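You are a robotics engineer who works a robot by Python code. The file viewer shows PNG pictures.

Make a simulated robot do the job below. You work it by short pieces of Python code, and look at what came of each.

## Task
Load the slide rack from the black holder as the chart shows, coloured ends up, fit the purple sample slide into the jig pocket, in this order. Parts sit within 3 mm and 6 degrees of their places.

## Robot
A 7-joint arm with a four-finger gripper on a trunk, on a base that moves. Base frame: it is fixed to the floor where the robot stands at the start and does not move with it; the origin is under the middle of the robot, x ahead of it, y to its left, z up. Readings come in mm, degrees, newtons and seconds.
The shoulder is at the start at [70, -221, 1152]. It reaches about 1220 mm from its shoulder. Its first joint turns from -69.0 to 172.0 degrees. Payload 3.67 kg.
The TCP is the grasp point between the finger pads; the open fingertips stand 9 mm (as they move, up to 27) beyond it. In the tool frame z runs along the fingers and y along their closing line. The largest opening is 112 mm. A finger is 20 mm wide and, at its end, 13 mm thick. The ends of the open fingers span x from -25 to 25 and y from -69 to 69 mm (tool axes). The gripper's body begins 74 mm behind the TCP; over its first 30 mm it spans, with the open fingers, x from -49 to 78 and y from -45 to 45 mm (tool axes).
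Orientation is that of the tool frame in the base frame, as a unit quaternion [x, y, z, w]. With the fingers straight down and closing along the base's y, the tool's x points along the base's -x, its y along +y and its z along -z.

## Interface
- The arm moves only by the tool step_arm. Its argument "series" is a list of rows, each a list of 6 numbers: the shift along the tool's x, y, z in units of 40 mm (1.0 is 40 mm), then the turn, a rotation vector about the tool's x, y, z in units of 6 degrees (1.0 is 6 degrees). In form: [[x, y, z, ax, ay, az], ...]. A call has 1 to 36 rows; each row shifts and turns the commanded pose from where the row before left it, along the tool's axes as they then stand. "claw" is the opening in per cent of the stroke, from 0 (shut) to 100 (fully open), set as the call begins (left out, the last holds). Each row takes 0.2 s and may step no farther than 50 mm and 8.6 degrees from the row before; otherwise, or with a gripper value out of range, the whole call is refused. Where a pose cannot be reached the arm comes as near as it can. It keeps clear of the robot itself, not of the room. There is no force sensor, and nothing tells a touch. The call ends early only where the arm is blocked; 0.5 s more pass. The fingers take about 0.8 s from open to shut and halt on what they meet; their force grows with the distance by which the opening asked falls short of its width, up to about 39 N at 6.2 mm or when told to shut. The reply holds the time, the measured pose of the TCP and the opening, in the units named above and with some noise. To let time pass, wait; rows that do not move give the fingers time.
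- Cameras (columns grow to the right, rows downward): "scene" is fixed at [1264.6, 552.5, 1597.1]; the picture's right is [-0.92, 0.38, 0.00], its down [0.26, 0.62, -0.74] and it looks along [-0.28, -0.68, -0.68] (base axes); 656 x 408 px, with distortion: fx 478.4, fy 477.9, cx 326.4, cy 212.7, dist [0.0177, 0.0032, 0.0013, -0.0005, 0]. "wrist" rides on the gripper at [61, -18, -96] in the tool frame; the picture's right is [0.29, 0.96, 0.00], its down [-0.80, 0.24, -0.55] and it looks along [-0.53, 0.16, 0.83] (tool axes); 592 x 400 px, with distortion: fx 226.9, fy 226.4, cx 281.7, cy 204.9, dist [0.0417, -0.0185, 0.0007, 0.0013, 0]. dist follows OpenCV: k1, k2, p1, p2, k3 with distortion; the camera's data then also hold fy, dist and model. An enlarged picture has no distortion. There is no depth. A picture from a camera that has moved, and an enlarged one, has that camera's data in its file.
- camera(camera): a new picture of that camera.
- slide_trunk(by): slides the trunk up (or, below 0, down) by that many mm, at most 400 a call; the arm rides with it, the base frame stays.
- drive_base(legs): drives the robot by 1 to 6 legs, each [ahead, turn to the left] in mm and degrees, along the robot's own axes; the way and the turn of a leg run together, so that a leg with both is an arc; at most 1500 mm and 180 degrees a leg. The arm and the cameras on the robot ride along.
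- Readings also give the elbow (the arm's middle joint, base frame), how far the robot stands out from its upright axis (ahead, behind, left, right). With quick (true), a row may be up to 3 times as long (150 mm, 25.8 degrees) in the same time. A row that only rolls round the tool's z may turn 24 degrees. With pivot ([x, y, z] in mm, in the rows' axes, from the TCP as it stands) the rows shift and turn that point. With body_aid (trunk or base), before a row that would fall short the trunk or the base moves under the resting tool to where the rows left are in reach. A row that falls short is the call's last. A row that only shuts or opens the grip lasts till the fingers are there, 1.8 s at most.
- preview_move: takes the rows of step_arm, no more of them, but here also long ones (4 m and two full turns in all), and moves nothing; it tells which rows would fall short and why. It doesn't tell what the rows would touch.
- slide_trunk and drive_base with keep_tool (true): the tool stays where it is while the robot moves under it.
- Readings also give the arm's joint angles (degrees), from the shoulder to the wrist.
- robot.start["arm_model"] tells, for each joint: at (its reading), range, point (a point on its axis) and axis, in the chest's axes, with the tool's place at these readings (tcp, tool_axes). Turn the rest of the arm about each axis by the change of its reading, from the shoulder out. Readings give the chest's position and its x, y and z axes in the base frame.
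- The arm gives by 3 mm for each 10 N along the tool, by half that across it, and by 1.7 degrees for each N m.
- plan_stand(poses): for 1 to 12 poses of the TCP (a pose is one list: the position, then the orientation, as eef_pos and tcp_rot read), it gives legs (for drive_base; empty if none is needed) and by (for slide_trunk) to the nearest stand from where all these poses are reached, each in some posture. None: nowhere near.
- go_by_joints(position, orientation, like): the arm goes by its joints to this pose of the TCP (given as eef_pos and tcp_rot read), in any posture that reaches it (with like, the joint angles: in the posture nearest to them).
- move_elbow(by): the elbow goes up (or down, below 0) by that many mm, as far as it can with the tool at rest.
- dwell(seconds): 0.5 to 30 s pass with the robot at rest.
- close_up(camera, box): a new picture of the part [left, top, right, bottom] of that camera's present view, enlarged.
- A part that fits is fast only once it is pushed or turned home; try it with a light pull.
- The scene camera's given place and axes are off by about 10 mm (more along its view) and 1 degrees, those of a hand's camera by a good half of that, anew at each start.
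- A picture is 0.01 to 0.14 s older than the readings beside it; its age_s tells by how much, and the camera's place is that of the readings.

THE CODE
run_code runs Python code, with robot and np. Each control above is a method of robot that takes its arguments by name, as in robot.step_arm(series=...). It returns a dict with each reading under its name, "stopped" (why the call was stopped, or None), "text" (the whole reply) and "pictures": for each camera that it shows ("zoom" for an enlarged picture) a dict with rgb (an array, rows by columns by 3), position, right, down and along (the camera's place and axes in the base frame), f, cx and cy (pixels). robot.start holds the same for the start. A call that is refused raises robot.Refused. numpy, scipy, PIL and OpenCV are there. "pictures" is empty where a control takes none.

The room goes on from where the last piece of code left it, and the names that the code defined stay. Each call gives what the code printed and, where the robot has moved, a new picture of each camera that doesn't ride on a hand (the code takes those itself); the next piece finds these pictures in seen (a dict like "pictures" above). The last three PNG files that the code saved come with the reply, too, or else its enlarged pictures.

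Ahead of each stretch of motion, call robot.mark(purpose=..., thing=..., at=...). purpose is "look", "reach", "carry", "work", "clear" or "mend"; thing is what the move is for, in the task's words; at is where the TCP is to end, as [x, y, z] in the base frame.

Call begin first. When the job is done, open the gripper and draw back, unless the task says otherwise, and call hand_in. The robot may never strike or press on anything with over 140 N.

Request:
begin()

```text
The code runs in /workdir/runs/start0.
clock: 0.0
eef_pos: [608.2, -184.5, 1073.2]
tcp_rot: [0.0, 1.0, 0.0, 0.001]
finger_gap: 111.8
joint angles: [160.5, 8.4, 10.2, 120.9, -16.8, -42.2, 19.5]
elbow: [277.4, -292.3, 1625.5]
trunk travel left (down, up): [-600.0, 240.0]
robot x, y, heading: [-1.8, -0.7, 0.0]
stands out: [675.0, 280.0, 300.0, 362.0]
chest position: [0.6, -1.0, 1152.3]
chest axes: [[1.0, 0.0, -0.0001], [0.0, 1.0, 0.0003], [0.0001, -0.0003, 1.0]]
at 0 s; pictures: scene
```

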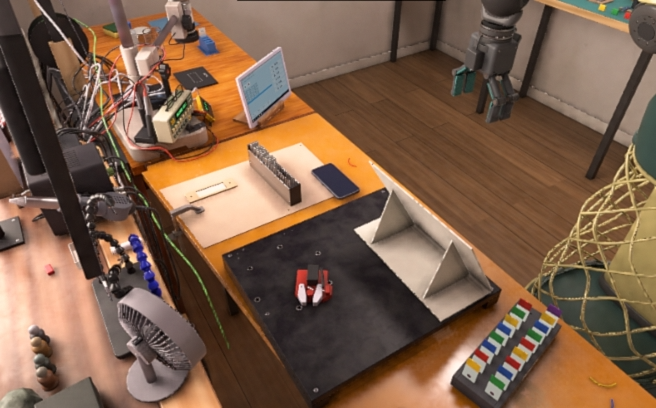

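```python
import numpy as np, json
from PIL import Image
print(robot.start.keys())
for k,v in robot.start.items():
    if k!='pictures': print(k, v)
p=robot.start['pictures']['scene']
print({k:v for k,v in p.items() if k!='rgb'})
def save(p,name,scale=1):
    im=Image.fromarray(p['rgb'])
    if scale!=1: im=im.resize((int(im.width*scale),int(im.height*scale)),Image.LANCZOS)
    im.save(name)
Z={}
for n,b in dict(chart=[220,35,310,135],holder=[440,290,580,408],rack=[225,130,335,215]).items():
    r=robot.close_up(camera='scene',box=b)
    Z[n]=r['pictures']['zoom']
    print(Z[n]['rgb'].shape,{k:v for k,v in Z[n].items() if k!='rgb'})
    save(Z[n],n+'.png')
```

```text
dict_keys(['stopped', 'text', 'clock', 'eef_pos', 'tcp_rot', 'finger_gap', 'joint angles', 'elbow', 'trunk travel left (down, up)', 'robot x, y, heading', 'stands out', 'chest position', 'chest axes', 'pictures', 'arm_model'])
stopped None
text clock: 0.0
eef_pos: [608.2, -184.5, 1073.2]
tcp_rot: [0.0, 1.0, 0.0, 0.001]
finger_gap: 111.8
joint angles: [160.5, 8.4, 10.2, 120.9, -16.8, -42.2, 19.5]
elbow: [277.4, -292.3, 1625.5]
trunk travel left (down, up): [-600.0, 240.0]
robot x, y, heading: [-1.8, -0.7, 0.0]
stands out: [675.0, 280.0, 300.0, 362.0]
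chest position: [0.6, -1.0, 1152.3]
chest axes: [[1.0, 0.0, -0.0001], [0.0, 1.0, 0.0003], [0.0001, -0.0003, 1.0]]
clock 0.0
eef_pos [608.2, -184.5, 1073.2]
tcp_rot [0.0, 1.0, 0.0, 0.001]
finger_gap 111.8
joint angles [160.5, 8.4, 10.2, 120.9, -16.8, -42.2, 19.5]
elbow [277.4, -292.3, 1625.5]
trunk travel left (down, up) [-600.0, 240.0]
robot x, y, heading [-1.8, -0.7, 0.0]
stands out [675.0, 280.0, 300.0, 362.0]
chest position [0.6, -1.0, 1152.3]
chest axes [[1.0, 0.0, -0.0001], [0.0, 1.0, 0.0003], [0.0001, -0.0003, 1.0]]
arm_model {'at': [160.48, 8.41, 10.19, 120.9, -16.84, -42.24, 19.54], 'range': [[-66.0, 170.0], [-23.0, 147.0], [-147.0, 147.0], [2.0, 144.0], [-164.0, 164.0], [-115.0, 115.0], [-172.0, 172.0]], 'point': [[69.8, -135.8, 0.1], [69.8, -221.1, 0.2], [121.4, -243.9, 145.6], [275.9, -290.7, 473.9], [401.2, -257.4, 383.8], [608.0, -183.9, 142.2], [608.1, -183.9, 87.2]], 'axis': [[0.0, -1.0, 0.0003], [0.9425, -0.0001, -0.3341], [0.3305, -0.146, 0.9325], [-0.1186, 0.9737, 0.1945], [0.6337, 0.2251, -0.7401], [0.335, -0.9422, 0.0003], [0.0003, -0.0002, -1.0]], 'slides': [False, False, False, False, False, False, False], 'tcp': [608.1, -184.0, -79.3], 'tool_axes': [[-1.0, -0.0006, -0.0003], [-0.0006, 1.0, -0.0002], [0.0003, -0.0002, -1.0]]}
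{'position': array([1264.6,  552.5, 1597.1]), 'right': array([-0.9232,  0.3843,  0.    ]), 'down': array([ 0.26  ,  0.6244, -0.7365]), 'along': array([-0.2831, -0.68  , -0.6764]), 'f': 478.4, 'cx': 326.4, 'cy': 212.7, 'fy': 477.9, 'dist': array([ 0.0177,  0.0032,  0.0013, -0.0005,  0.    ]), 'model': 'radial', 'age_s': 0.106}
(412, 656, 3) {'position': array([1264.6,  552.5, 1597.1]), 'right': array([-0.9232,  0.3843,  0.    ]), 'down': array([ 0.26  ,  0.6244, -0.7365]), 'along': array([-0.2831, -0.68  , -0.6764]), 'f': 1969.9, 'cx': 580.3, 'cy': 731.6, 'age_s': 0.106}
(412, 656, 3) {'position': array([1264.6,  552.5, 1597.1]), 'right': array([-0.9232,  0.3843,  0.    ]), 'down': array([ 0.26  ,  0.6244, -0.7365]), 'along': array([-0.2831, -0.68  , -0.6764]), 'f': 1672.9, 'cx': -310.8, 'cy': -268.4, 'age_s': 0.106}
(412, 656, 3) {'position': array([1264.6,  552.5, 1597.1]), 'right': array([-0.9232,  0.3843,  0.    ]), 'down': array([ 0.26  ,  0.6244, -0.7365]), 'along': array([-0.2831, -0.68  , -0.6764]), 'f': 2313.7, 'cx': 552.0, 'cy': 400.3, 'age_s': 0.106}
at 0 s; pictures: chart.png, holder.png, rack.png
```

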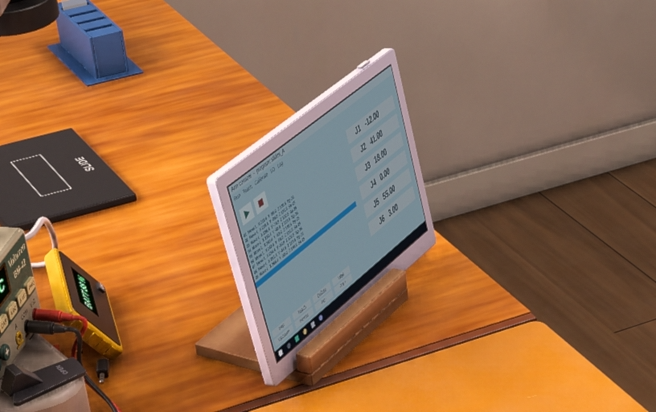

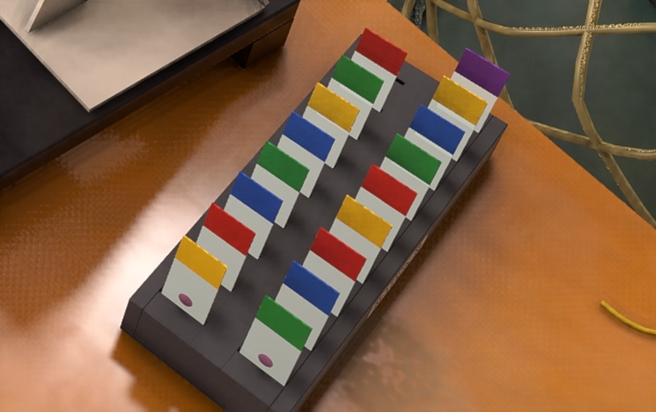

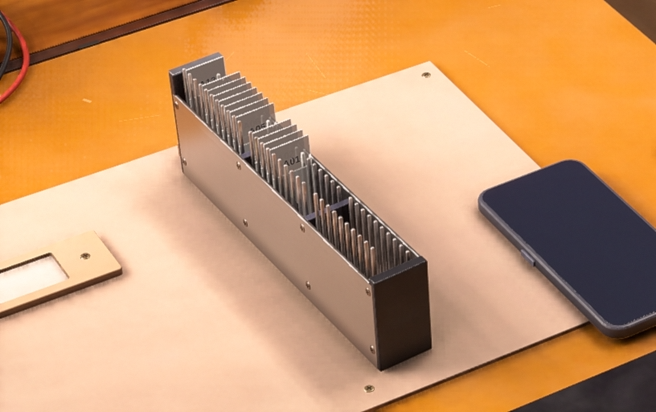

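```python
for n,b in dict(jig=[165,165,255,225],red=[275,250,355,320],stand=[345,150,510,330]).items():
    r=robot.close_up(camera='scene',box=b)
    Z[n]=r['pictures']['zoom']
    save(Z[n],n+'.png')
```

```text
at 0 s; pictures: jig.png, red.png, stand.png
```

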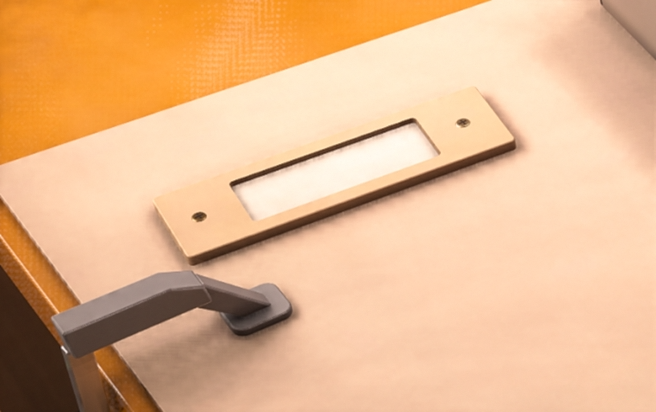

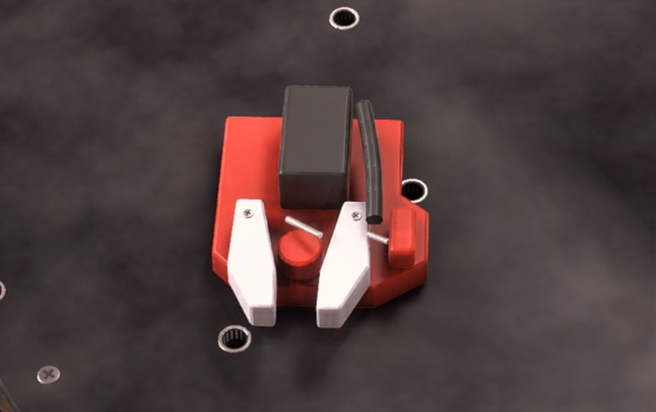

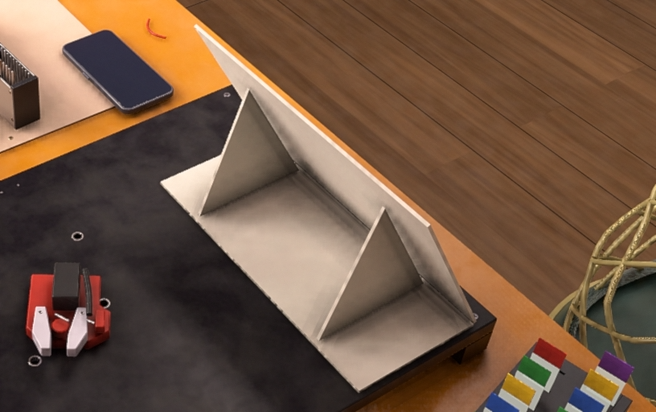

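```python
r=robot.camera(camera='wrist')
W0=r['pictures']['wrist']
print({k:v for k,v in W0.items() if k!='rgb'})
save(W0,'w0.png',2)
r=robot.camera(camera='scene')
S0=r['pictures']['scene']
save(S0,'s0.png',2)
```

```text
{'position': array([ 548.8, -203.3, 1166.2]), 'right': array([-0.2892,  0.9572,  0.0011]), 'down': array([0.7975, 0.2403, 0.5534]), 'along': array([ 0.5294,  0.161 , -0.8329]), 'f': 226.9, 'cx': 281.7, 'cy': 204.9, 'fy': 226.4, 'dist': array([ 0.0417, -0.0185,  0.0007,  0.0013,  0.    ]), 'model': 'radial', 'age_s': 0.043}
at 0 s; pictures: w0.png, s0.png
```

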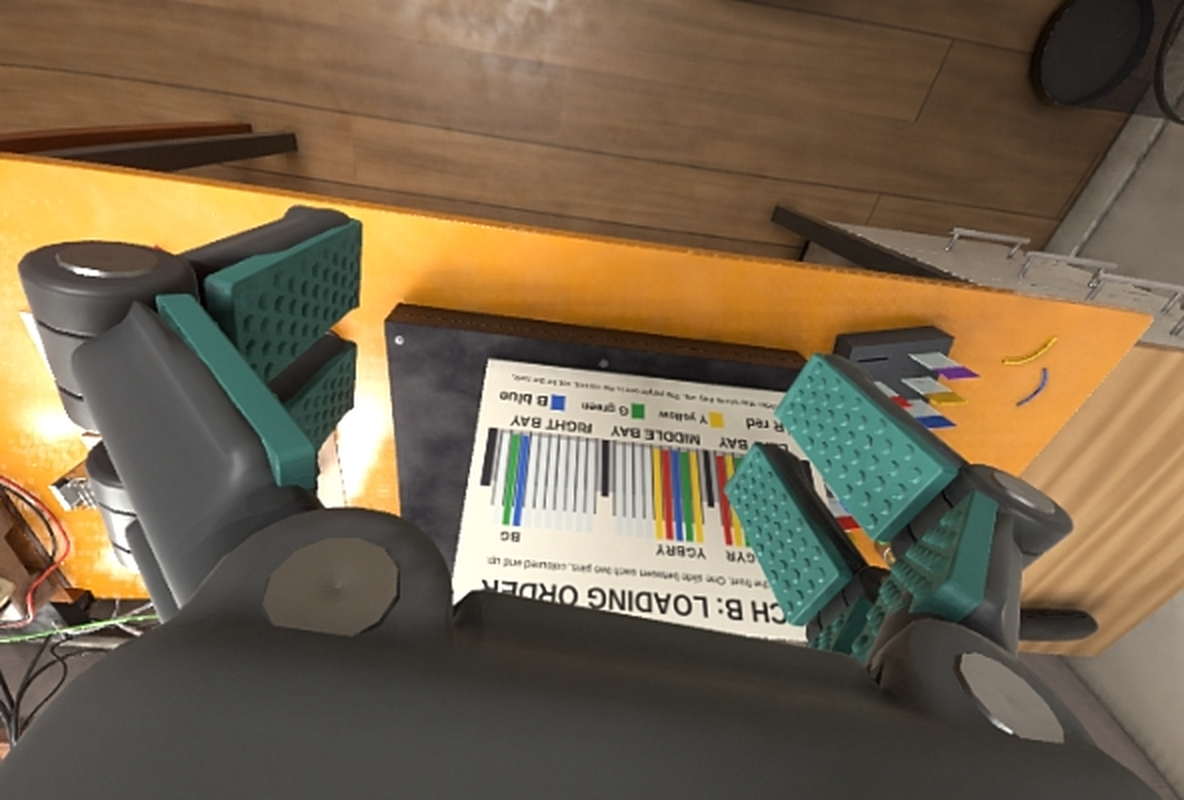

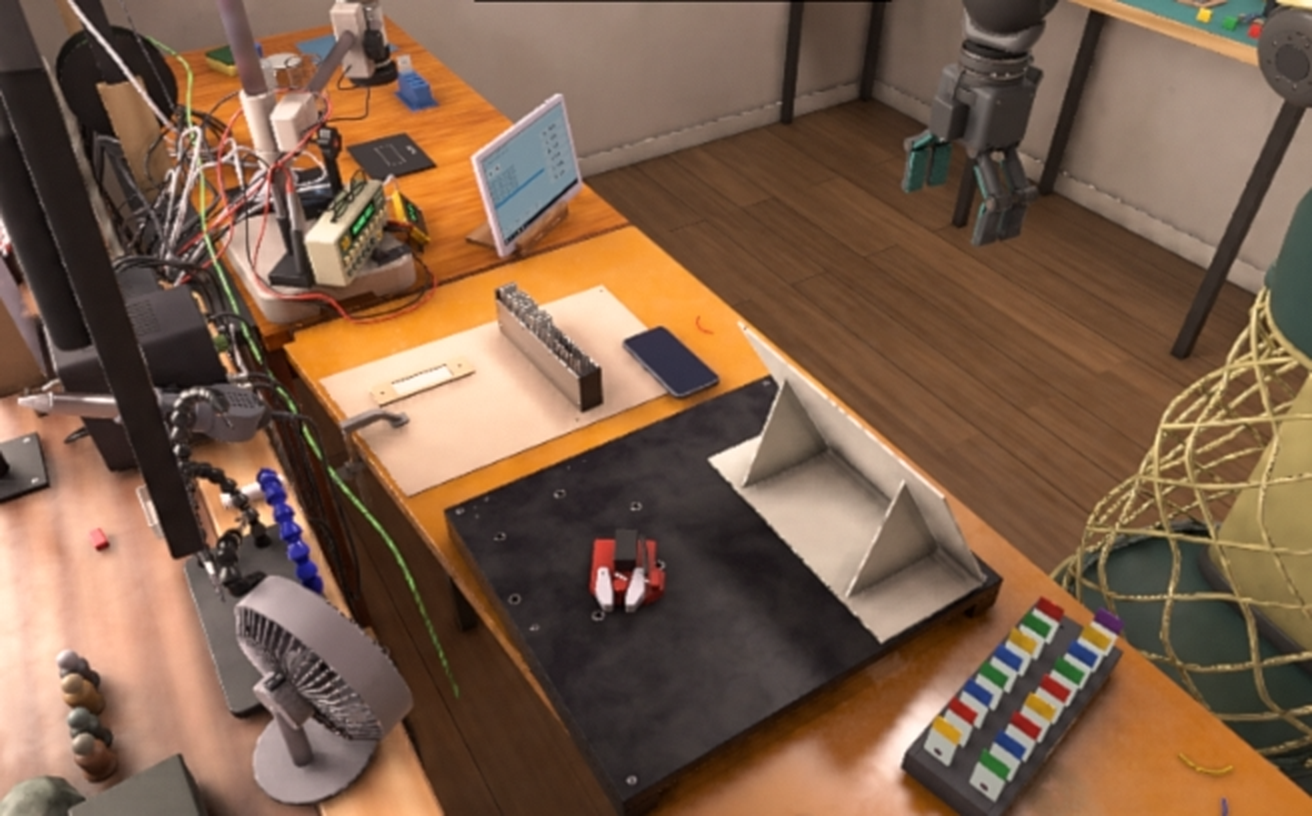

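```python
r=robot.close_up(camera='wrist',box=[220,170,410,325])
Z['c1']=r['pictures']['zoom']
Image.fromarray(Z['c1']['rgb']).rotate(180).resize((1184,800),Image.LANCZOS).save('c1.png')
r=robot.close_up(camera='wrist',box=[230,185,330,285])
Z['c2']=r['pictures']['zoom']
Image.fromarray(Z['c2']['rgb']).rotate(180).resize((1184,800),Image.LANCZOS).save('c2.png')
r=robot.close_up(camera='wrist',box=[300,190,400,290])
Z['c3']=r['pictures']['zoom']
Image.fromarray(Z['c3']['rgb']).rotate(180).resize((1184,800),Image.LANCZOS).save('c3.png')
```

```text
at 0 s; pictures: c1.png, c2.png, c3.png
```

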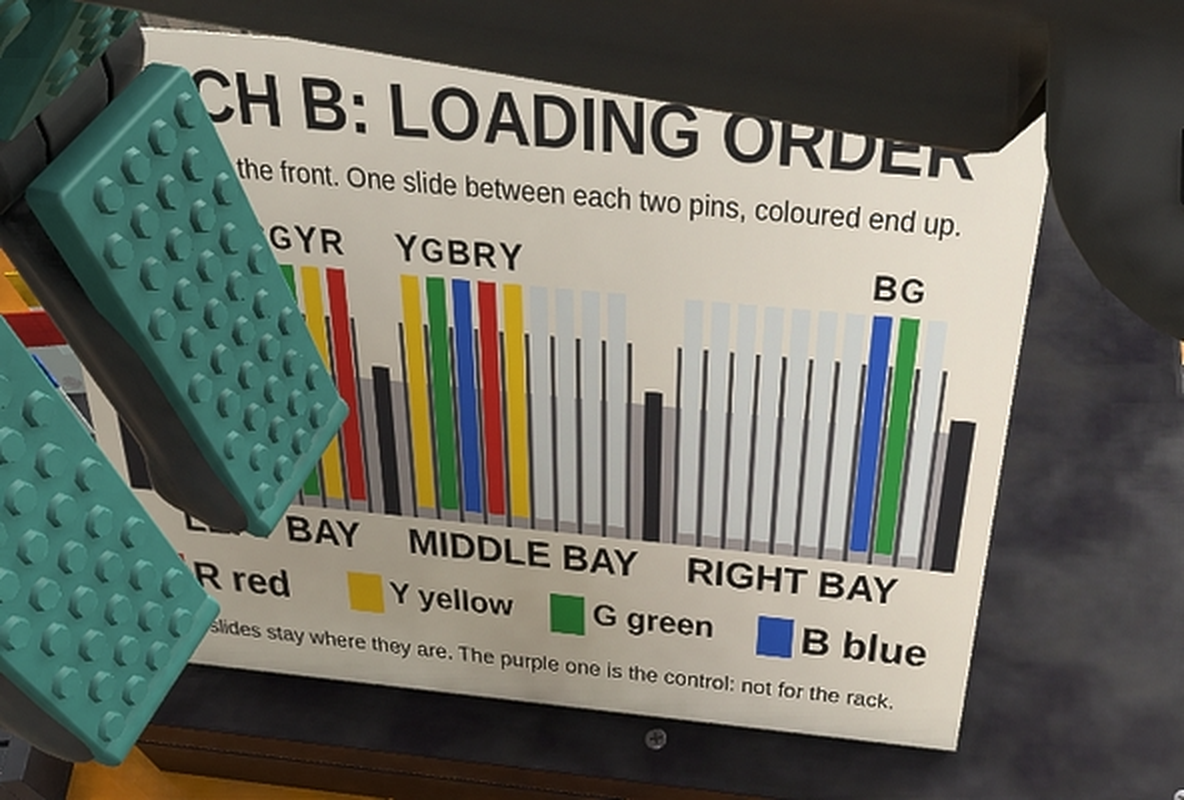

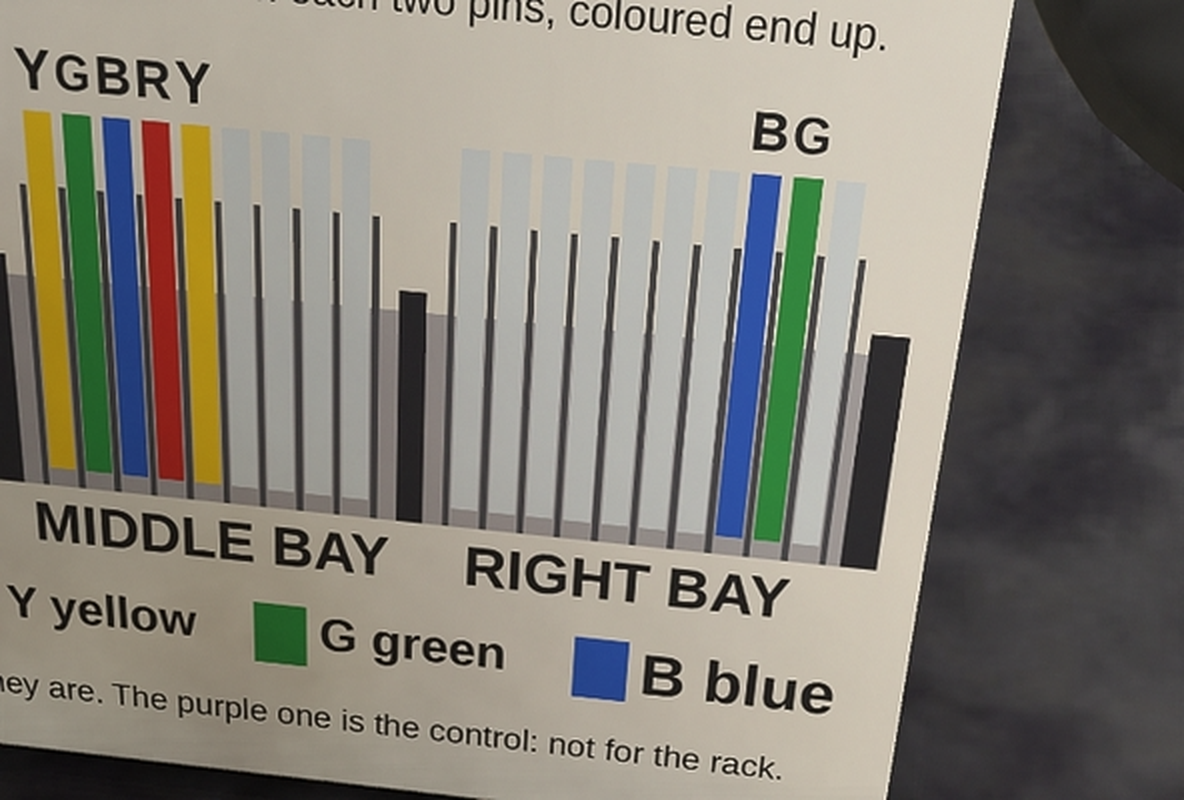

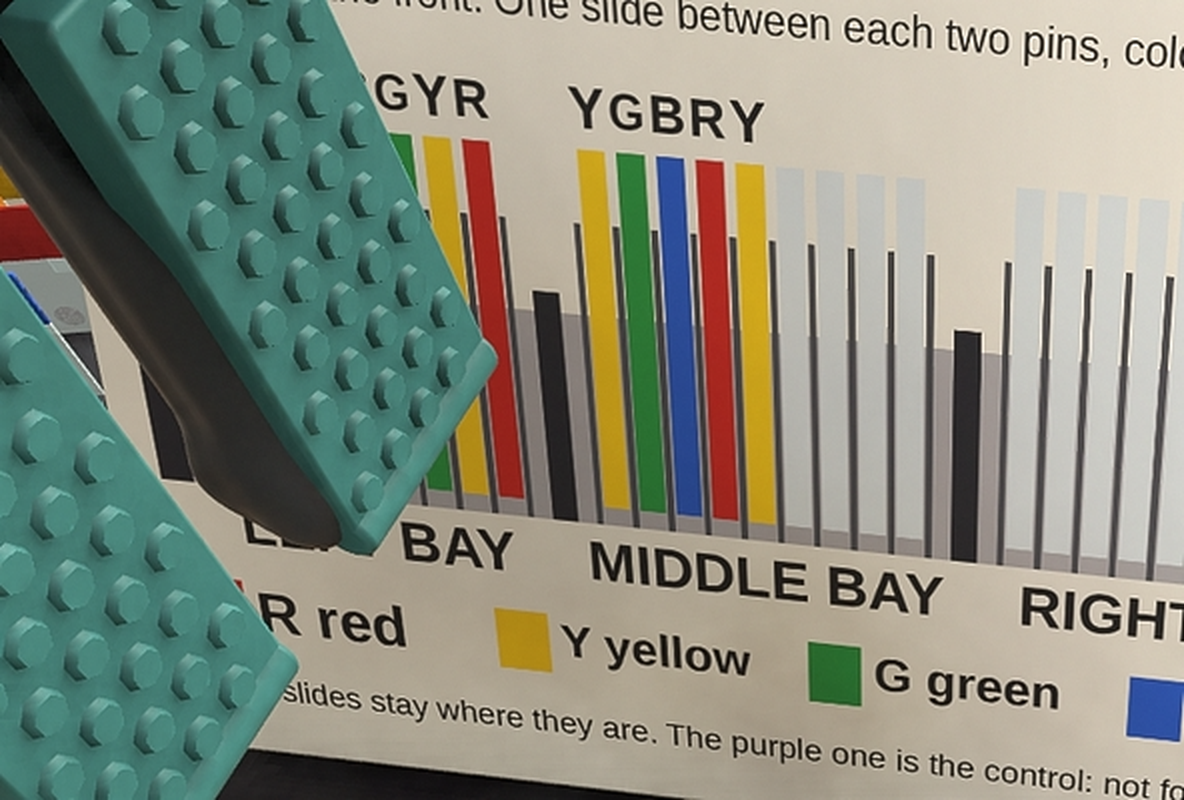

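```python
import cv2, pickle, os
from scipy.spatial.transform import Rotation as Rot
from scipy.optimize import least_squares
def camR(p):
    R=np.array([p['right'],p['down'],p['along']],float).T
    U,_,Vt=np.linalg.svd(R); return U@Vt
def norm_uv(p,uv):
    uv=np.atleast_2d(np.array(uv,float))
    if 'dist' in p and p.get('dist') is not None and np.any(p['dist']):
        K=np.array([[p['f'],0,p['cx']],[0,p.get('fy',p['f']),p['cy']],[0,0,1]])
        return cv2.undistortPoints(uv.reshape(-1,1,2),K,np.array(p['dist'],float)).reshape(-1,2)
    return np.c_[(uv[:,0]-p['cx'])/p['f'],(uv[:,1]-p['cy'])/p.get('fy',p['f'])]
def ray(p,uv):
    n=norm_uv(p,uv)[0]; d=camR(p)@np.array([n[0],n[1],1]); return np.array(p['position'],float),d/np.linalg.norm(d)
def onz(p,uv,z):
    o,d=ray(p,uv); return o+d*(z-o[2])/d[2]
def tri(obs):
    A=np.zeros((3,3));b=np.zeros(3)
    for p,uv in obs:
        o,d=ray(p,uv);M=np.eye(3)-np.outer(d,d);A+=M;b+=M@o
    X=np.linalg.solve(A,b)
    return X,[float(np.linalg.norm(np.cross(X-ray(p,uv)[0],ray(p,uv)[1]))) for p,uv in obs]
def proj(p,X):
    X=np.atleast_2d(np.array(X,float)); c=(X-np.array(p['position']))@camR(p)
    n=c[:,:2]/c[:,2:]
    if p.get('dist') is not None and np.any(p['dist']):
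        k1,k2,p1,p2,k3=p['dist'];x,y=n.T;r2=x*x+y*y;f=1+k1*r2+k2*r2*r2+k3*r2**3
        n=np.c_[x*f+2*p1*x*y+p2*(r2+2*x*x),y*f+p1*(r2+2*y*y)+2*p2*x*y]
    return np.c_[n[:,0]*p['f']+p['cx'],n[:,1]*p.get('fy',p['f'])+p['cy']]
np.set_printoptions(precision=2,suppress=True,linewidth=160)
print('screw',tri([(W0,(399.5/2-.25,340/2-.25)),(S0,(767/2-.25,382/2-.25))]))
print('purple',tri([(W0,(975/2,373/2)),(Z['holder'],(488,60))]))
print('table corner?',onz(W0,(1150/2,315/2),750))
r=robot.close_up(camera='wrist',box=[405,150,505,230]);Z['h1']=r['pictures']['zoom'];save(Z['h1'],'h1.png',2)
r=robot.close_up(camera='scene',box=[240,135,310,210]);Z['rack2']=r['pictures']['zoom'];save(Z['rack2'],'rack2.png',2)
print(Z['rack2']['f'],Z['h1']['f'])
```

```text
screw (array([ 755.43, -290.08,  786.92]), [5.4657558834388515, 5.465755883438932])
purple (array([629.58, 195.58, 816.52]), [4.344954809011018, 4.344954809011033])
table corner? [548.7  378.01 750.  ]
2623.0 1144.2
at 0 s; pictures: h1.png, rack2.png
```

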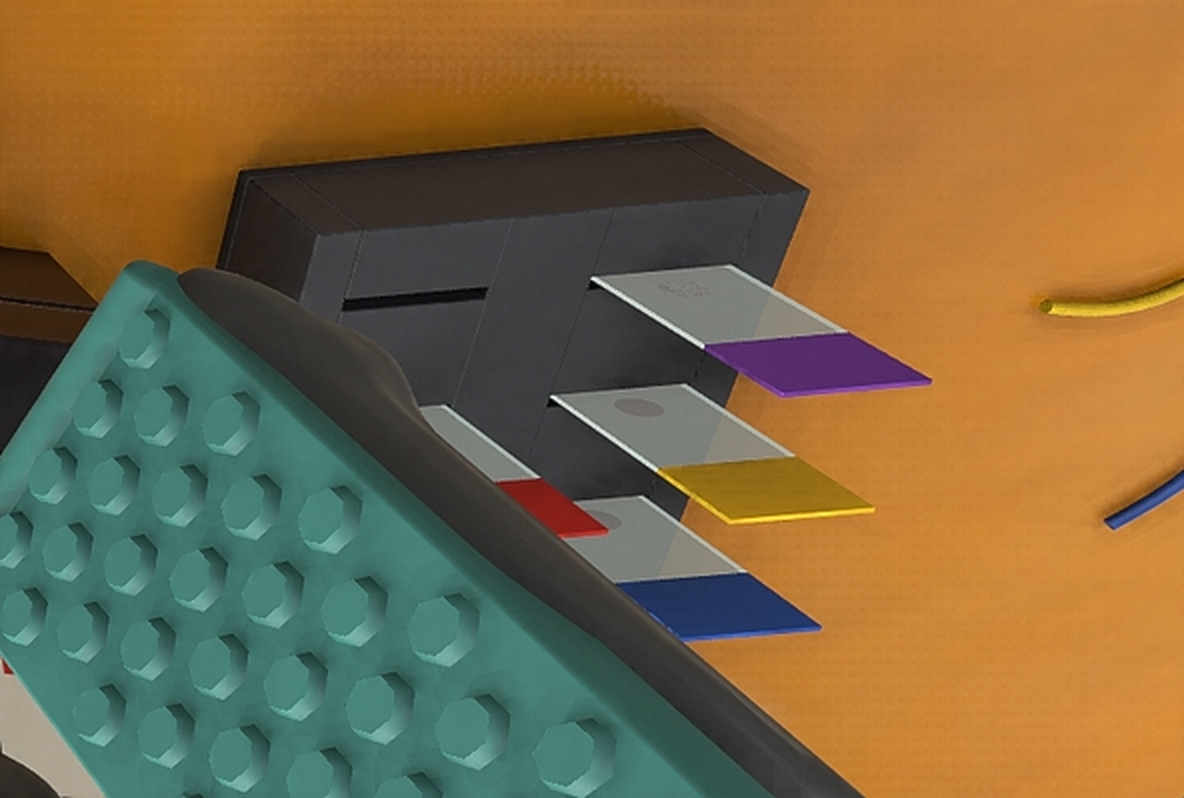

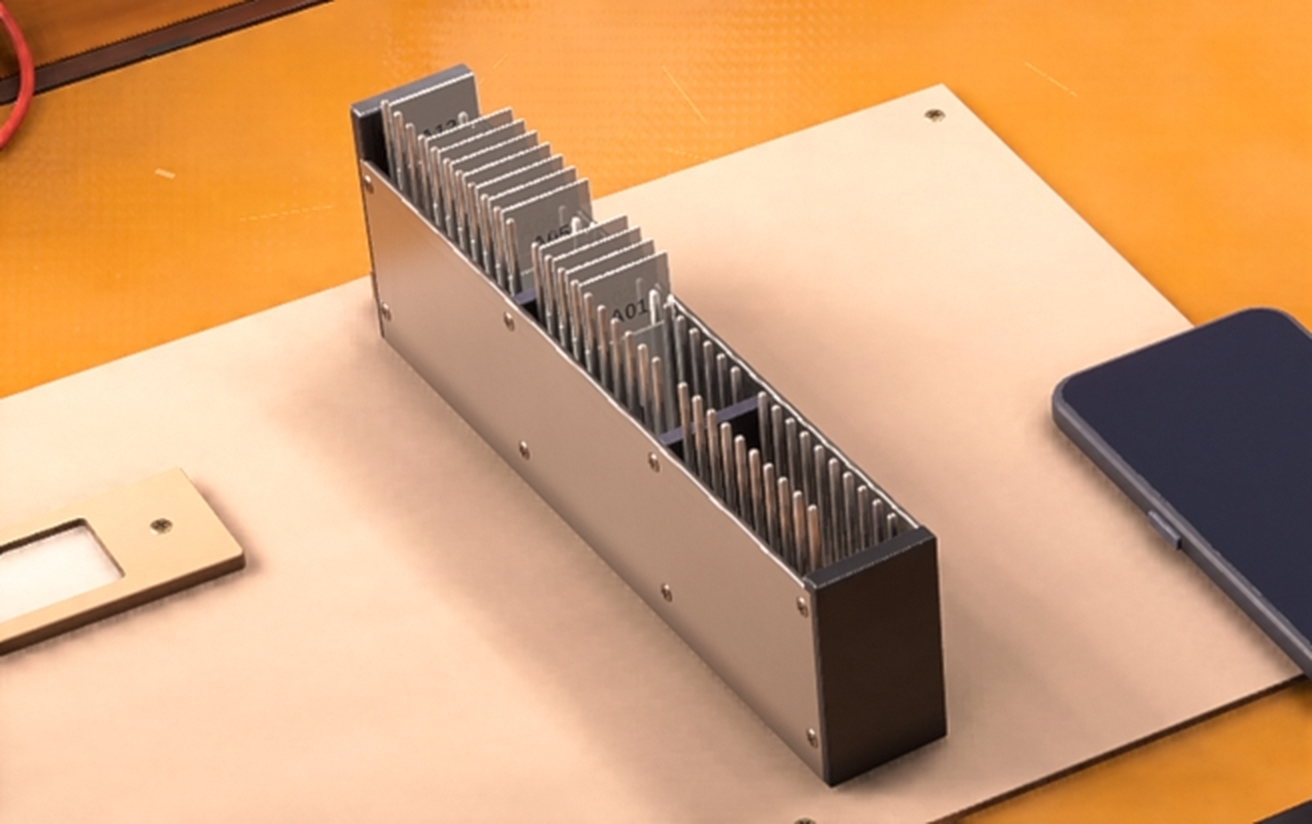

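```python
def h(uv,s=2): return (np.array(uv,float)+.5)/s-.5
for zt in (745,755):
    print('zt',zt)
    for n,uv in dict(r_near_back=(831,786),r_near_front=(946,735),r_far_back=(383,336)).items():
        print(n,onz(Z['rack2'],h(uv),zt+2))
    for n,uv in dict(p_bl=(230,182),p_br=(414,118),p_fr=(441,153),p_fl=(256,222),j1=(153,197),j2=(475,86),j3=(516,141),j4=(190,259)).items():
        print(n,onz(Z['jig'],uv,zt+6))
    for n,uv in dict(purple=(488,60),y1=(463,87),g_last=(287,309),r0=(385,41),y_last=(206,248)).items():
        print(n,onz(Z['holder'],uv,zt+78))
    for n,uv in dict(a=(121,328)).items():
        print(n,onz(Z['holder'],uv,zt))
# heights at rack near corner
def height(p,uv,xy):
    o,d=ray(p,uv); t=np.dot(np.array(xy)-o[:2],d[:2])/np.dot(d[:2],d[:2]); return o+d*t
b=onz(Z['rack2'],h((831,786)),752)
print(height(Z['rack2'],h((816,588)),b[:2]))
b=onz(Z['rack2'],h((946,735)),752)
print(height(Z['rack2'],h((936,537)),b[:2]))
b=onz(Z['rack2'],h((383,336)),752)
print(height(Z['rack2'],h((353,105)),b[:2]),height(Z['rack2'],h((364,160)),b[:2]))
print('holder corner',tri([(Z['h1'],h((808,189))),(Z['holder'],(507,125))]))
print('purple top corner',tri([(Z['h1'],h((931,381))),(Z['holder'],(510,73))]))
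print('purple top corner',tri([(Z['h1'],h((782,396))),(Z['holder'],(466,48))]))
print('yel top corner',tri([(Z['h1'],h((873,510))),(Z['holder'],(487,101))]))
print('yel top corner',tri([(Z['h1'],h((730,523))),(Z['holder'],(443,75))]))
print('stand top', onz(Z['stand'],(161,182),785),onz(Z['stand'],(358,391),785),onz(Z['stand'],(477,320),785))
```

```text
zt 745
r_near_back [ 986.75 -360.81  747.  ]
r_near_front [ 954.4  -367.69  747.  ]
r_far_back [1037.28 -578.03  747.  ]
p_bl [1208.3  -515.35  751.  ]
p_br [1130.54 -527.13  751.  ]
p_fr [1125.78 -500.75  751.  ]
p_fl [1203.69 -486.82  751.  ]
j1 [1238.49 -517.85  751.  ]
j2 [1102.18 -538.17  751.  ]
j3 [1095.76 -496.55  751.  ]
j4 [1232.   -474.64  751.  ]
purple [630.17 199.97 823.  ]
y1 [655.95 209.03 823.  ]
g_last [829.36 280.4  823.  ]
r0 [674.97 167.05 823.  ]
y_last [846.59 236.87 823.  ]
a [875.58 227.48 745.  ]
zt 755
r_near_back [ 990.02 -350.07  757.  ]
r_near_front [ 958.05 -356.87  757.  ]
r_far_back [1039.95 -564.73  757.  ]
p_bl [1208.96 -502.73  761.  ]
p_br [1132.12 -514.37  761.  ]
p_fr [1127.42 -488.31  761.  ]
p_fl [1204.41 -474.54  761.  ]
j1 [1238.8 -505.2  761. ]
j2 [1104.1  -525.28  761.  ]
j3 [1097.76 -484.15  761.  ]
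j4 [1232.38 -462.5   761.  ]
purple [638.37 204.53 833.  ]
y1 [663.81 213.47 833.  ]
g_last [834.98 283.92 833.  ]
r0 [682.59 172.03 833.  ]
y_last [851.99 240.95 833.  ]
a [880.15 231.29 755.  ]
[ 988.75 -355.55  814.08]
[ 956.38 -362.33  814.2 ]
[1038.36 -571.33  825.96] [1037.46 -571.15  808.7 ]
holder corner (array([613.38, 210.92, 763.96]), [8.38569884658757, 8.38569884658775])
purple top corner (array([628.47, 205.97, 816.24]), [8.210043941558306, 8.210043941558322])
purple top corner (array([638.7 , 182.6 , 816.19]), [7.931229559562568, 7.931229559562392])
yel top corner (array([653.57, 215.8 , 816.55]), [7.990167927805518, 7.990167927805681])
yel top corner (array([663.56, 192.39, 816.51]), [7.731281100061476, 7.731281100061411])
stand top [ 885.6  -182.44  785.  ] [836.56 121.84 785.  ] [691.03  97.26 785.  ]
at 0 s; pictures: none, as the robot has not moved
```

```python
for i in range(5):
    r=robot.camera(camera='wrist'); p=r['pictures']['wrist']
    print({k:v for k,v in r.items() if k not in('pictures','text')} if i==0 else (r.get('eef_pos'),r.get('tcp_rot')), p['position'],p['right'],p['along'])
print(r['text'])
def Rdown(yaw_y,pitch=0):
    # tool y at heading yaw_y (deg), fingers down; pitch about tool y
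    a=np.radians(yaw_y); y=np.array([np.cos(a),np.sin(a),0]); z=np.array([0,0,-1.]); x=np.cross(y,z)
    return np.c_[x,y,z]@Rot.from_rotvec([0,np.radians(pitch),0]).as_matrix()
def q(R): return Rot.from_matrix(R).as_quat().tolist()
poses=[[630,200,835]+q(Rdown(22)),[850,240,835]+q(Rdown(22)),[830,280,950]+q(Rdown(22)),[970,-365,850]+q(Rdown(103)),[1020,-575,850]+q(Rdown(103)),[1020,-575,960]+q(Rdown(103)),[1140,-510,780]+q(Rdown(100,-45))]
print(robot.plan_stand(poses=poses)['text'])
print(robot.plan_stand(poses=poses[:6])['text'])
print(robot.plan_stand(poses=poses[:6]+[[1165,-510,780]+q(Rdown(100))])['text'])
```

```text
{'stopped': None, 'taken': ''} [ 548.8 -203.3 1166.2] [-0.29  0.96  0.  ] [ 0.53  0.16 -0.83]
(None, None) [ 548.8 -203.3 1166.2] [-0.29  0.96  0.  ] [ 0.53  0.16 -0.83]
(None, None) [ 548.8 -203.3 1166.2] [-0.29  0.96  0.  ] [ 0.53  0.16 -0.83]
(None, None) [ 548.8 -203.3 1166.2] [-0.29  0.96  0.  ] [ 0.53  0.16 -0.83]
(None, None) [ 548.8 -203.3 1166.2] [-0.29  0.96  0.  ] [ 0.53  0.16 -0.83]
taken
legs: [[0.0, -18.4], [237.2, 0.0], [0.0, 18.4]]
by: 0.0
legs: [[0.0, -18.4], [237.2, 0.0], [0.0, 18.4]]
by: 0.0
legs: [[375.0, 0.0]]
by: 0.0
at 0 s; pictures: scene
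```

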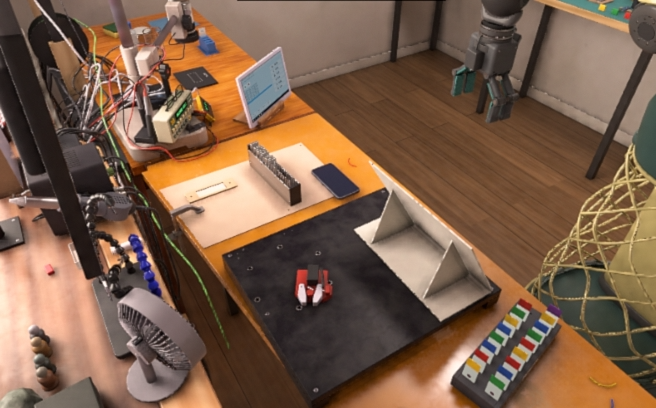

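```python
for uv in [(0,155),(300,195),(700,257),(1150,315)]:
    print('edge',onz(W0,h(uv),745))
for uv in [(297,142),(775,207),(250,128)]:
    print('leg',onz(W0,h(uv),0))
for uv in [(630,226),(283,346),(1311,790),(1050,575)]:
    print('scene edge',onz(S0,h(uv),745))
AM=robot.start['arm_model']
def fk(qd,chest=np.array([0.6,-1,1152.3]),CR=np.eye(3),pts=False):
    R=np.eye(3);t=np.zeros(3);P=[]
    for i in range(7):
        a=np.array(AM['axis'][i]);a=a/np.linalg.norm(a);p=np.array(AM['point'][i])
        P.append(chest+CR@(R@p+t))
        Ri=Rot.from_rotvec(a*np.radians(qd[i]-AM['at'][i])).as_matrix()
        t=R@(p-Ri@p)+t;R=R@Ri
    pos=chest+CR@(R@np.array(AM['tcp'])+t);Rt=CR@R@np.array(AM['tool_axes']).T
    return (pos,Rt,np.array(P)) if pts else (pos,Rt)
lo=np.array(AM['range'])[:,0];hi=np.array(AM['range'])[:,1]
def ik(pos,R,q0,chest,CR=np.eye(3)):
    def f(qq):
        p,Rt=fk(qq,chest,CR);return np.r_[p-pos,Rot.from_matrix(Rt@R.T).as_rotvec()*300,(qq-q0)*0.01]
    s=least_squares(f,np.clip(q0,lo+1e-3,hi-1e-3),bounds=(lo,hi));return s.x,np.linalg.norm(s.fun[:6])
q0=np.array(AM['at'])
for dx in (200,240,280):
    print('dx',dx)
    for P in poses:
        s,e=ik(np.array(P[:3]),Rot.from_quat(P[3:]).as_matrix(),q0,np.array([dx,-1,1152.]))
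        print(P[:3],s,round(e,1))
```

```text
edge [ 710.75 -627.88  745.  ]
edge [ 672.7  -396.26  745.  ]
edge [621.37 -52.44 745.  ]
edge [548.47 384.03 745.  ]
leg [ 782.89 -741.25    0.  ]
leg [596.19 330.3    0.  ]
leg [ 785.32 -836.66    0.  ]
scene edge [ 750.76 -785.04  745.  ]
scene edge [1335.78 -667.64  745.  ]
scene edge [537.98 387.72 745.  ]
scene edge [591.9   95.31 745.  ]
dx 200
[630, 200, 835] [140.07 -23.    44.07 120.18 -40.19 -20.97 153.44] 0.0
[850, 240, 835] [129.05 -23.    31.82  91.99 -19.91 -35.95 121.37] 0.0
[830, 280, 950] [139.21 -23.    37.3   91.19 -13.22 -44.48 119.63] 0.0
[970, -365, 850] [130.48  21.15   4.44  96.82 -29.64 -36.2   -1.84] 0.0
[1020, -575, 850] [124.64  34.23   3.44  76.11 -29.58 -48.26 -19.7 ] 0.0
[1020, -575, 960] [133.51  33.37   1.81  76.8  -29.03 -55.75 -19.95] 0.0
[1140, -510, 780] [112.72  43.29  19.3   80.42 -46.16   1.51  -7.32] 0.0
dx 240
[630, 200, 835] [140.4  -23.    47.65 123.57 -49.34 -20.69 165.37] 0.0
[850, 240, 835] [131.2  -23.    34.24  97.12 -22.56 -33.25 126.04] 0.0
[830, 280, 950] [142.01 -23.    39.75  96.14 -13.56 -41.92 122.4 ] 0.0
[970, -365, 850] [133.37  21.33   2.39 103.04 -31.2  -32.67  -0.19] 0.0
[1020, -575, 850] [128.89  35.61   0.62  83.15 -31.94 -44.93 -17.95] 0.0
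[1020, -575, 960] [138.18  34.58  -1.05  83.82 -31.01 -52.81 -18.5 ] 0.0
[1140, -510, 780] [117.45  42.48  11.86  86.99 -47.25   6.79  -4.05] 0.0
dx 280
[630, 200, 835] [140.79 -23.    50.92 126.26 -53.42 -20.93 172.  ] 6.8
[850, 240, 835] [133.04 -23.    36.83 101.87 -25.93 -30.87 131.53] 0.0
[830, 280, 950] [144.61 -23.    42.41 100.71 -14.09 -39.57 125.48] 0.0
[970, -365, 850] [136.04  21.22   0.19 108.94 -32.66 -29.12   1.3 ] 0.0
[1020, -575, 850] [132.96  36.72  -2.49  89.6  -34.2  -41.83 -16.38] 0.0
[1020, -575, 960] [142.69  35.51  -4.19  90.25 -32.85 -50.13 -17.27] 0.0
[1140, -510, 780] [121.38  41.73   5.72  93.05 -46.13  11.6   -3.98] 0.0
at 0 s; pictures: none, as the robot has not moved
```

```python
LOG=[];PICS={}
class St: pass
st=St()
st.p=np.array(robot.start['eef_pos'],float);st.R=Rot.from_quat(robot.start['tcp_rot']).as_matrix();st.r=robot.start
def meas(r): return np.array(r['eef_pos'],float),Rot.from_quat(r['tcp_rot']).as_matrix()
def rows_for(poses,p=None,R=None):
    p=st.p.copy() if p is None else p;R=st.R.copy() if R is None else R;rows=[]
    for pn,Rn in poses:
        d=R.T@(pn-p)/40;w=np.degrees(Rot.from_matrix(R.T@Rn).as_rotvec())/6
        rows.append([float(round(v,5)) for v in np.r_[d,w]]);p,R=pn,Rn
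    return rows
def run(poses,claw=None,**kw):
    rows=rows_for(poses)
    if claw is not None: kw['claw']=float(claw)
    r=robot.step_arm(series=rows,**kw)
    st.p,st.R=np.array(poses[-1][0],float),poses[-1][1].copy();st.r=r
    pm,Rm=meas(r);LOG.append(dict(cmd=(st.p.copy(),st.R.copy()),r={k:v for k,v in r.items() if k!='pictures'}))
    print('t',r['clock'],'n',len(rows),'pos',pm,'err',pm-st.p,'rot err',np.degrees(Rot.from_matrix(Rm@st.R.T).as_rotvec()),'gap',r['finger_gap'],'stopped',r['stopped'],'q',r['joint angles'])
    return r
def line(p1,R1=None,n=None,v=36,w=6.5):
    p1=np.array(p1,float);R1=st.R if R1 is None else R1
    rv=Rot.from_matrix(st.R.T@R1).as_rotvec()
    if n is None: n=max(2,int(np.ceil(max(np.linalg.norm(p1-st.p)/v,np.degrees(np.linalg.norm(rv))/w)*1.25)))
    out=[]
    for i in range(1,n+1):
        u=i/n;s=0.5*u+0.5*(3*u*u-2*u**3)
        out.append((st.p+(p1-st.p)*s,st.R@Rot.from_rotvec(rv*s).as_matrix()))
    return out
def snap(name,cam='wrist',box=None,show=True,scale=2):
    r=robot.camera(camera=cam) if box is None else robot.close_up(camera=cam,box=[float(b) for b in box])
    p=r['pictures'][cam if box is None else 'zoom'];p=dict(p);p['cam']=cam
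    p['tcp']=meas(st.r);p['cmd']=(st.p.copy(),st.R.copy());p['gap']=st.r['finger_gap'];PICS[name]=p
    if show: save(p,name+'.png',scale)
    return p
for n,p in [('W0',W0),('S0',S0)]+list(Z.items()):
    p=dict(p);p['cam']='scene' if abs(p['position'][0]-1264.6)<1 else 'wrist';p['tcp']=meas(st.r);p['cmd']=(st.p.copy(),st.R.copy());p['gap']=111.8;PICS[n]=p
snap('sg0','scene',[440,40,550,125],show=False)
for i,b in enumerate([[0,80,200,260],[350,160,550,330],[150,130,350,260],[400,130,592,260]]): snap(f'w0_{i}','wrist',b,show=False)
tgt=np.array([600,-55,1073.])
robot.mark(purpose='look',thing='the chart',at=tgt.tolist())
r=run(line(tgt,Rdown(90)))
print(r['text']);print(r['pictures'].keys())
p=snap('W1');print(p['position'],p['position']-(p['tcp'][0]+p['tcp'][1]@[61,-18,-96]))
p=snap('c4','wrist',[165,165,365,315],show=False)
Image.fromarray(p['rgb']).rotate(180).resize((1184,800),Image.LANCZOS).save('c4.png')
```

```text
t 1.5 n 5 pos [ 601.1  -54.4 1072.8] err [ 1.1  0.6 -0.2] rot err [-0.11 -0.11  0.  ] gap 111.8 stopped None q [159.3, -0.6, 20.2, 118.7, -9.8, -42.0, 26.5]
clock: 1.5
eef_pos: [601.1, -54.4, 1072.8]
tcp_rot: [0.0, 1.0, -0.001, 0.001]
finger_gap: 111.8
joint angles: [159.3, -0.6, 20.2, 118.7, -9.8, -42.0, 26.5]
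elbow: [283.2, -203.3, 1624.4]
joints allow a turn about the tool's z of: [70.0, -250.0]
trunk travel left (down, up): [-600.0, 240.0]
robot x, y, heading: [-1.8, -0.7, 0.0]
stands out: [670.0, 280.0, 300.0, 300.0]
chest position: [0.6, -0.9, 1152.3]
chest axes: [[1.0, -0.0001, -0.0002], [0.0001, 1.0, 0.0002], [0.0002, -0.0002, 1.0]]
dict_keys([])
[ 540.4  -72.7 1166.2] [ 0.49 -0.49 -2.51]
at 2 s; pictures: scene, W1.png, c4.png
```

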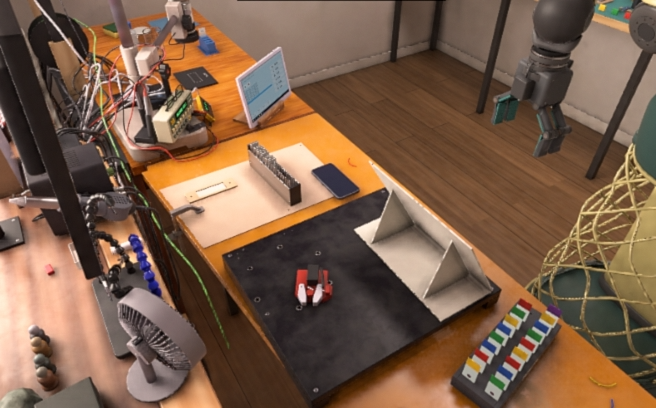

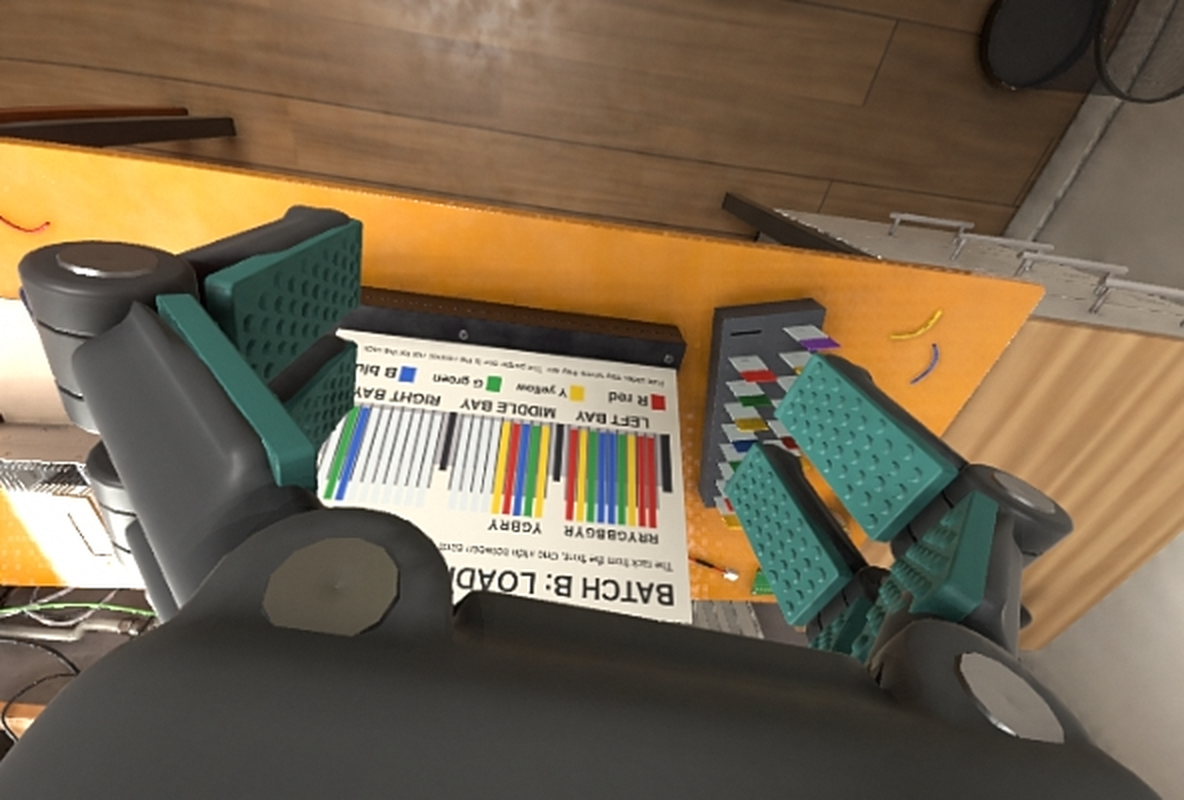

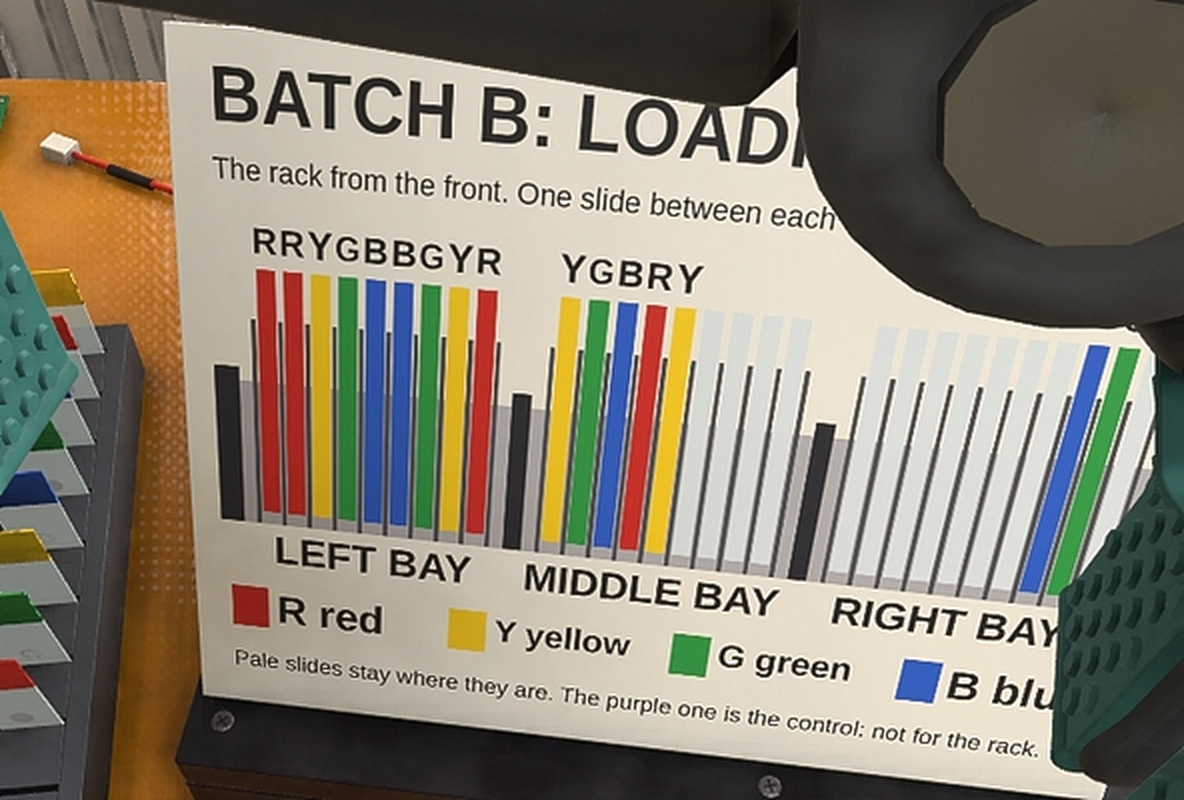

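```python
snap('sg1','scene',[480,70,590,165],show=False)
snap('w1_h','wrist',[340,140,440,270],show=False)
snap('w1_c','wrist',[220,140,360,250],show=False)
snap('w1_r','wrist',[0,150,100,300],show=False)
print('stand top',height(Z['stand'],(431,226),onz(Z['stand'],(358,391),785)[:2]*0.45+onz(Z['stand'],(477,320),785)[:2]*0.55))
for ahead,turn in [(200,12),(200,18),(170,15)]:
    a=np.radians(turn);b=np.array([ahead*np.sin(a)/a,ahead*(1-np.cos(a))/a,1152.]);CR=Rot.from_euler('z',a).as_matrix()
    print(ahead,turn,b)
    for P in poses[:6]+[[1150,-510,780]+q(Rdown(100,-20)),[650,200,820]+q(Rdown(112,68))]:
        s,e=ik(np.array(P[:3]),Rot.from_quat(P[3:]).as_matrix(),q0,b,CR)
        print('  ',P[:3],s,round(e,1), Rot.from_quat(P[3:]).as_matrix()[:,2])
```

```text
stand top [774.66  89.14 939.32]
200 12 [ 198.54   20.87 1152.  ]
   [630, 200, 835] [145.09 -23.    31.11 128.08  -6.33 -11.01 124.19] 0.0 [ 0.  0. -1.]
   [850, 240, 835] [134.38 -23.    14.78 101.65   9.78 -28.93  98.16] 0.0 [ 0.  0. -1.]
   [830, 280, 950] [145.3  -23.    19.98 101.03   9.86 -38.95 101.83] 0.0 [ 0.  0. -1.]
   [970, -365, 850] [138.71  33.24  -8.89 101.95 -33.14 -33.88  -2.36] 0.0 [ 0.  0. -1.]
   [1020, -575, 850] [136.1   47.94  -9.84  79.98 -33.79 -47.25 -20.25] 0.0 [ 0.  0. -1.]
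   [1020, -575, 960] [146.23  45.32 -13.31  80.66 -33.06 -55.03 -20.63] 0.0 [ 0.  0. -1.]
   [1150, -510, 780] [120.02  48.43   5.76  72.12 -30.67 -27.57 -17.8 ] 0.0 [ 0.34  0.06 -0.94]
   [650, 200, 820] [112.39 -12.16  26.57  93.05   2.64 -85.72  22.59] 0.0 [-0.86 -0.35 -0.37]
200 18 [ 196.73   31.16 1152.  ]
   [630, 200, 835] [146.06 -23.    24.45 131.93  24.85  -8.79  94.3 ] 0.0 [ 0.  0. -1.]
   [850, 240, 835] [135.22 -23.     6.5  106.1   24.77 -27.89  84.97] 0.0 [ 0.  0. -1.]
   [830, 280, 950] [146.59 -23.    11.77 105.6   19.75 -37.81  93.08] 0.0 [ 0.  0. -1.]
   [970, -365, 850] [144.33  38.51 -17.33 103.67 -34.43 -33.12  -3.37] 0.0 [ 0.  0. -1.]
   [1020, -575, 850] [144.52  53.54 -19.67  80.83 -35.07 -47.16 -21.37] 0.0 [ 0.  0. -1.]
   [1020, -575, 960] [154.6   49.45 -23.9   81.51 -33.71 -54.82 -22.14] 0.0 [ 0.  0. -1.]
   [1150, -510, 780] [126.64  56.17  -0.78  73.59 -33.16 -27.6  -18.08] 0.0 [ 0.34  0.06 -0.94]
   [650, 200, 820] [113.3   -5.7   23.74  97.64   2.35 -82.7   21.82] 0.0 [-0.86 -0.35 -0.37]
170 15 [ 168.06   22.13 1152.  ]
   [630, 200, 835] [144.7  -23.    25.02 127.1   12.51 -11.93 104.14] 0.0 [ 0.  0. -1.]
   [850, 240, 835] [133.02 -23.     8.47  99.85  17.75 -30.83  90.45] 0.0 [ 0.  0. -1.]
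   [830, 280, 950] [143.72 -23.    13.66  99.4   14.9  -40.37  96.43] 0.0 [ 0.  0. -1.]
   [970, -365, 850] [138.82  36.06 -10.34  98.56 -32.75 -35.93  -3.48] 0.0 [ 0.  0. -1.]
   [1020, -575, 850] [135.66  50.41 -10.44  75.74 -33.15 -49.41 -21.42] 0.0 [ 0.  0. -1.]
   [1020, -575, 960] [145.88  47.61 -14.35  76.44 -32.7  -57.   -21.6 ] 0.0 [ 0.  0. -1.]
   [1150, -510, 780] [118.62  50.83   6.23  67.41 -28.92 -30.07 -19.94] 0.0 [ 0.34  0.06 -0.94]
   [650, 200, 820] [111.85  -8.75  24.31  91.36   1.94 -87.43  21.63] 0.0 [-0.86 -0.35 -0.37]
at 2 s; pictures: 034_zoom.png, 035_zoom.png, 036_zoom.png
```

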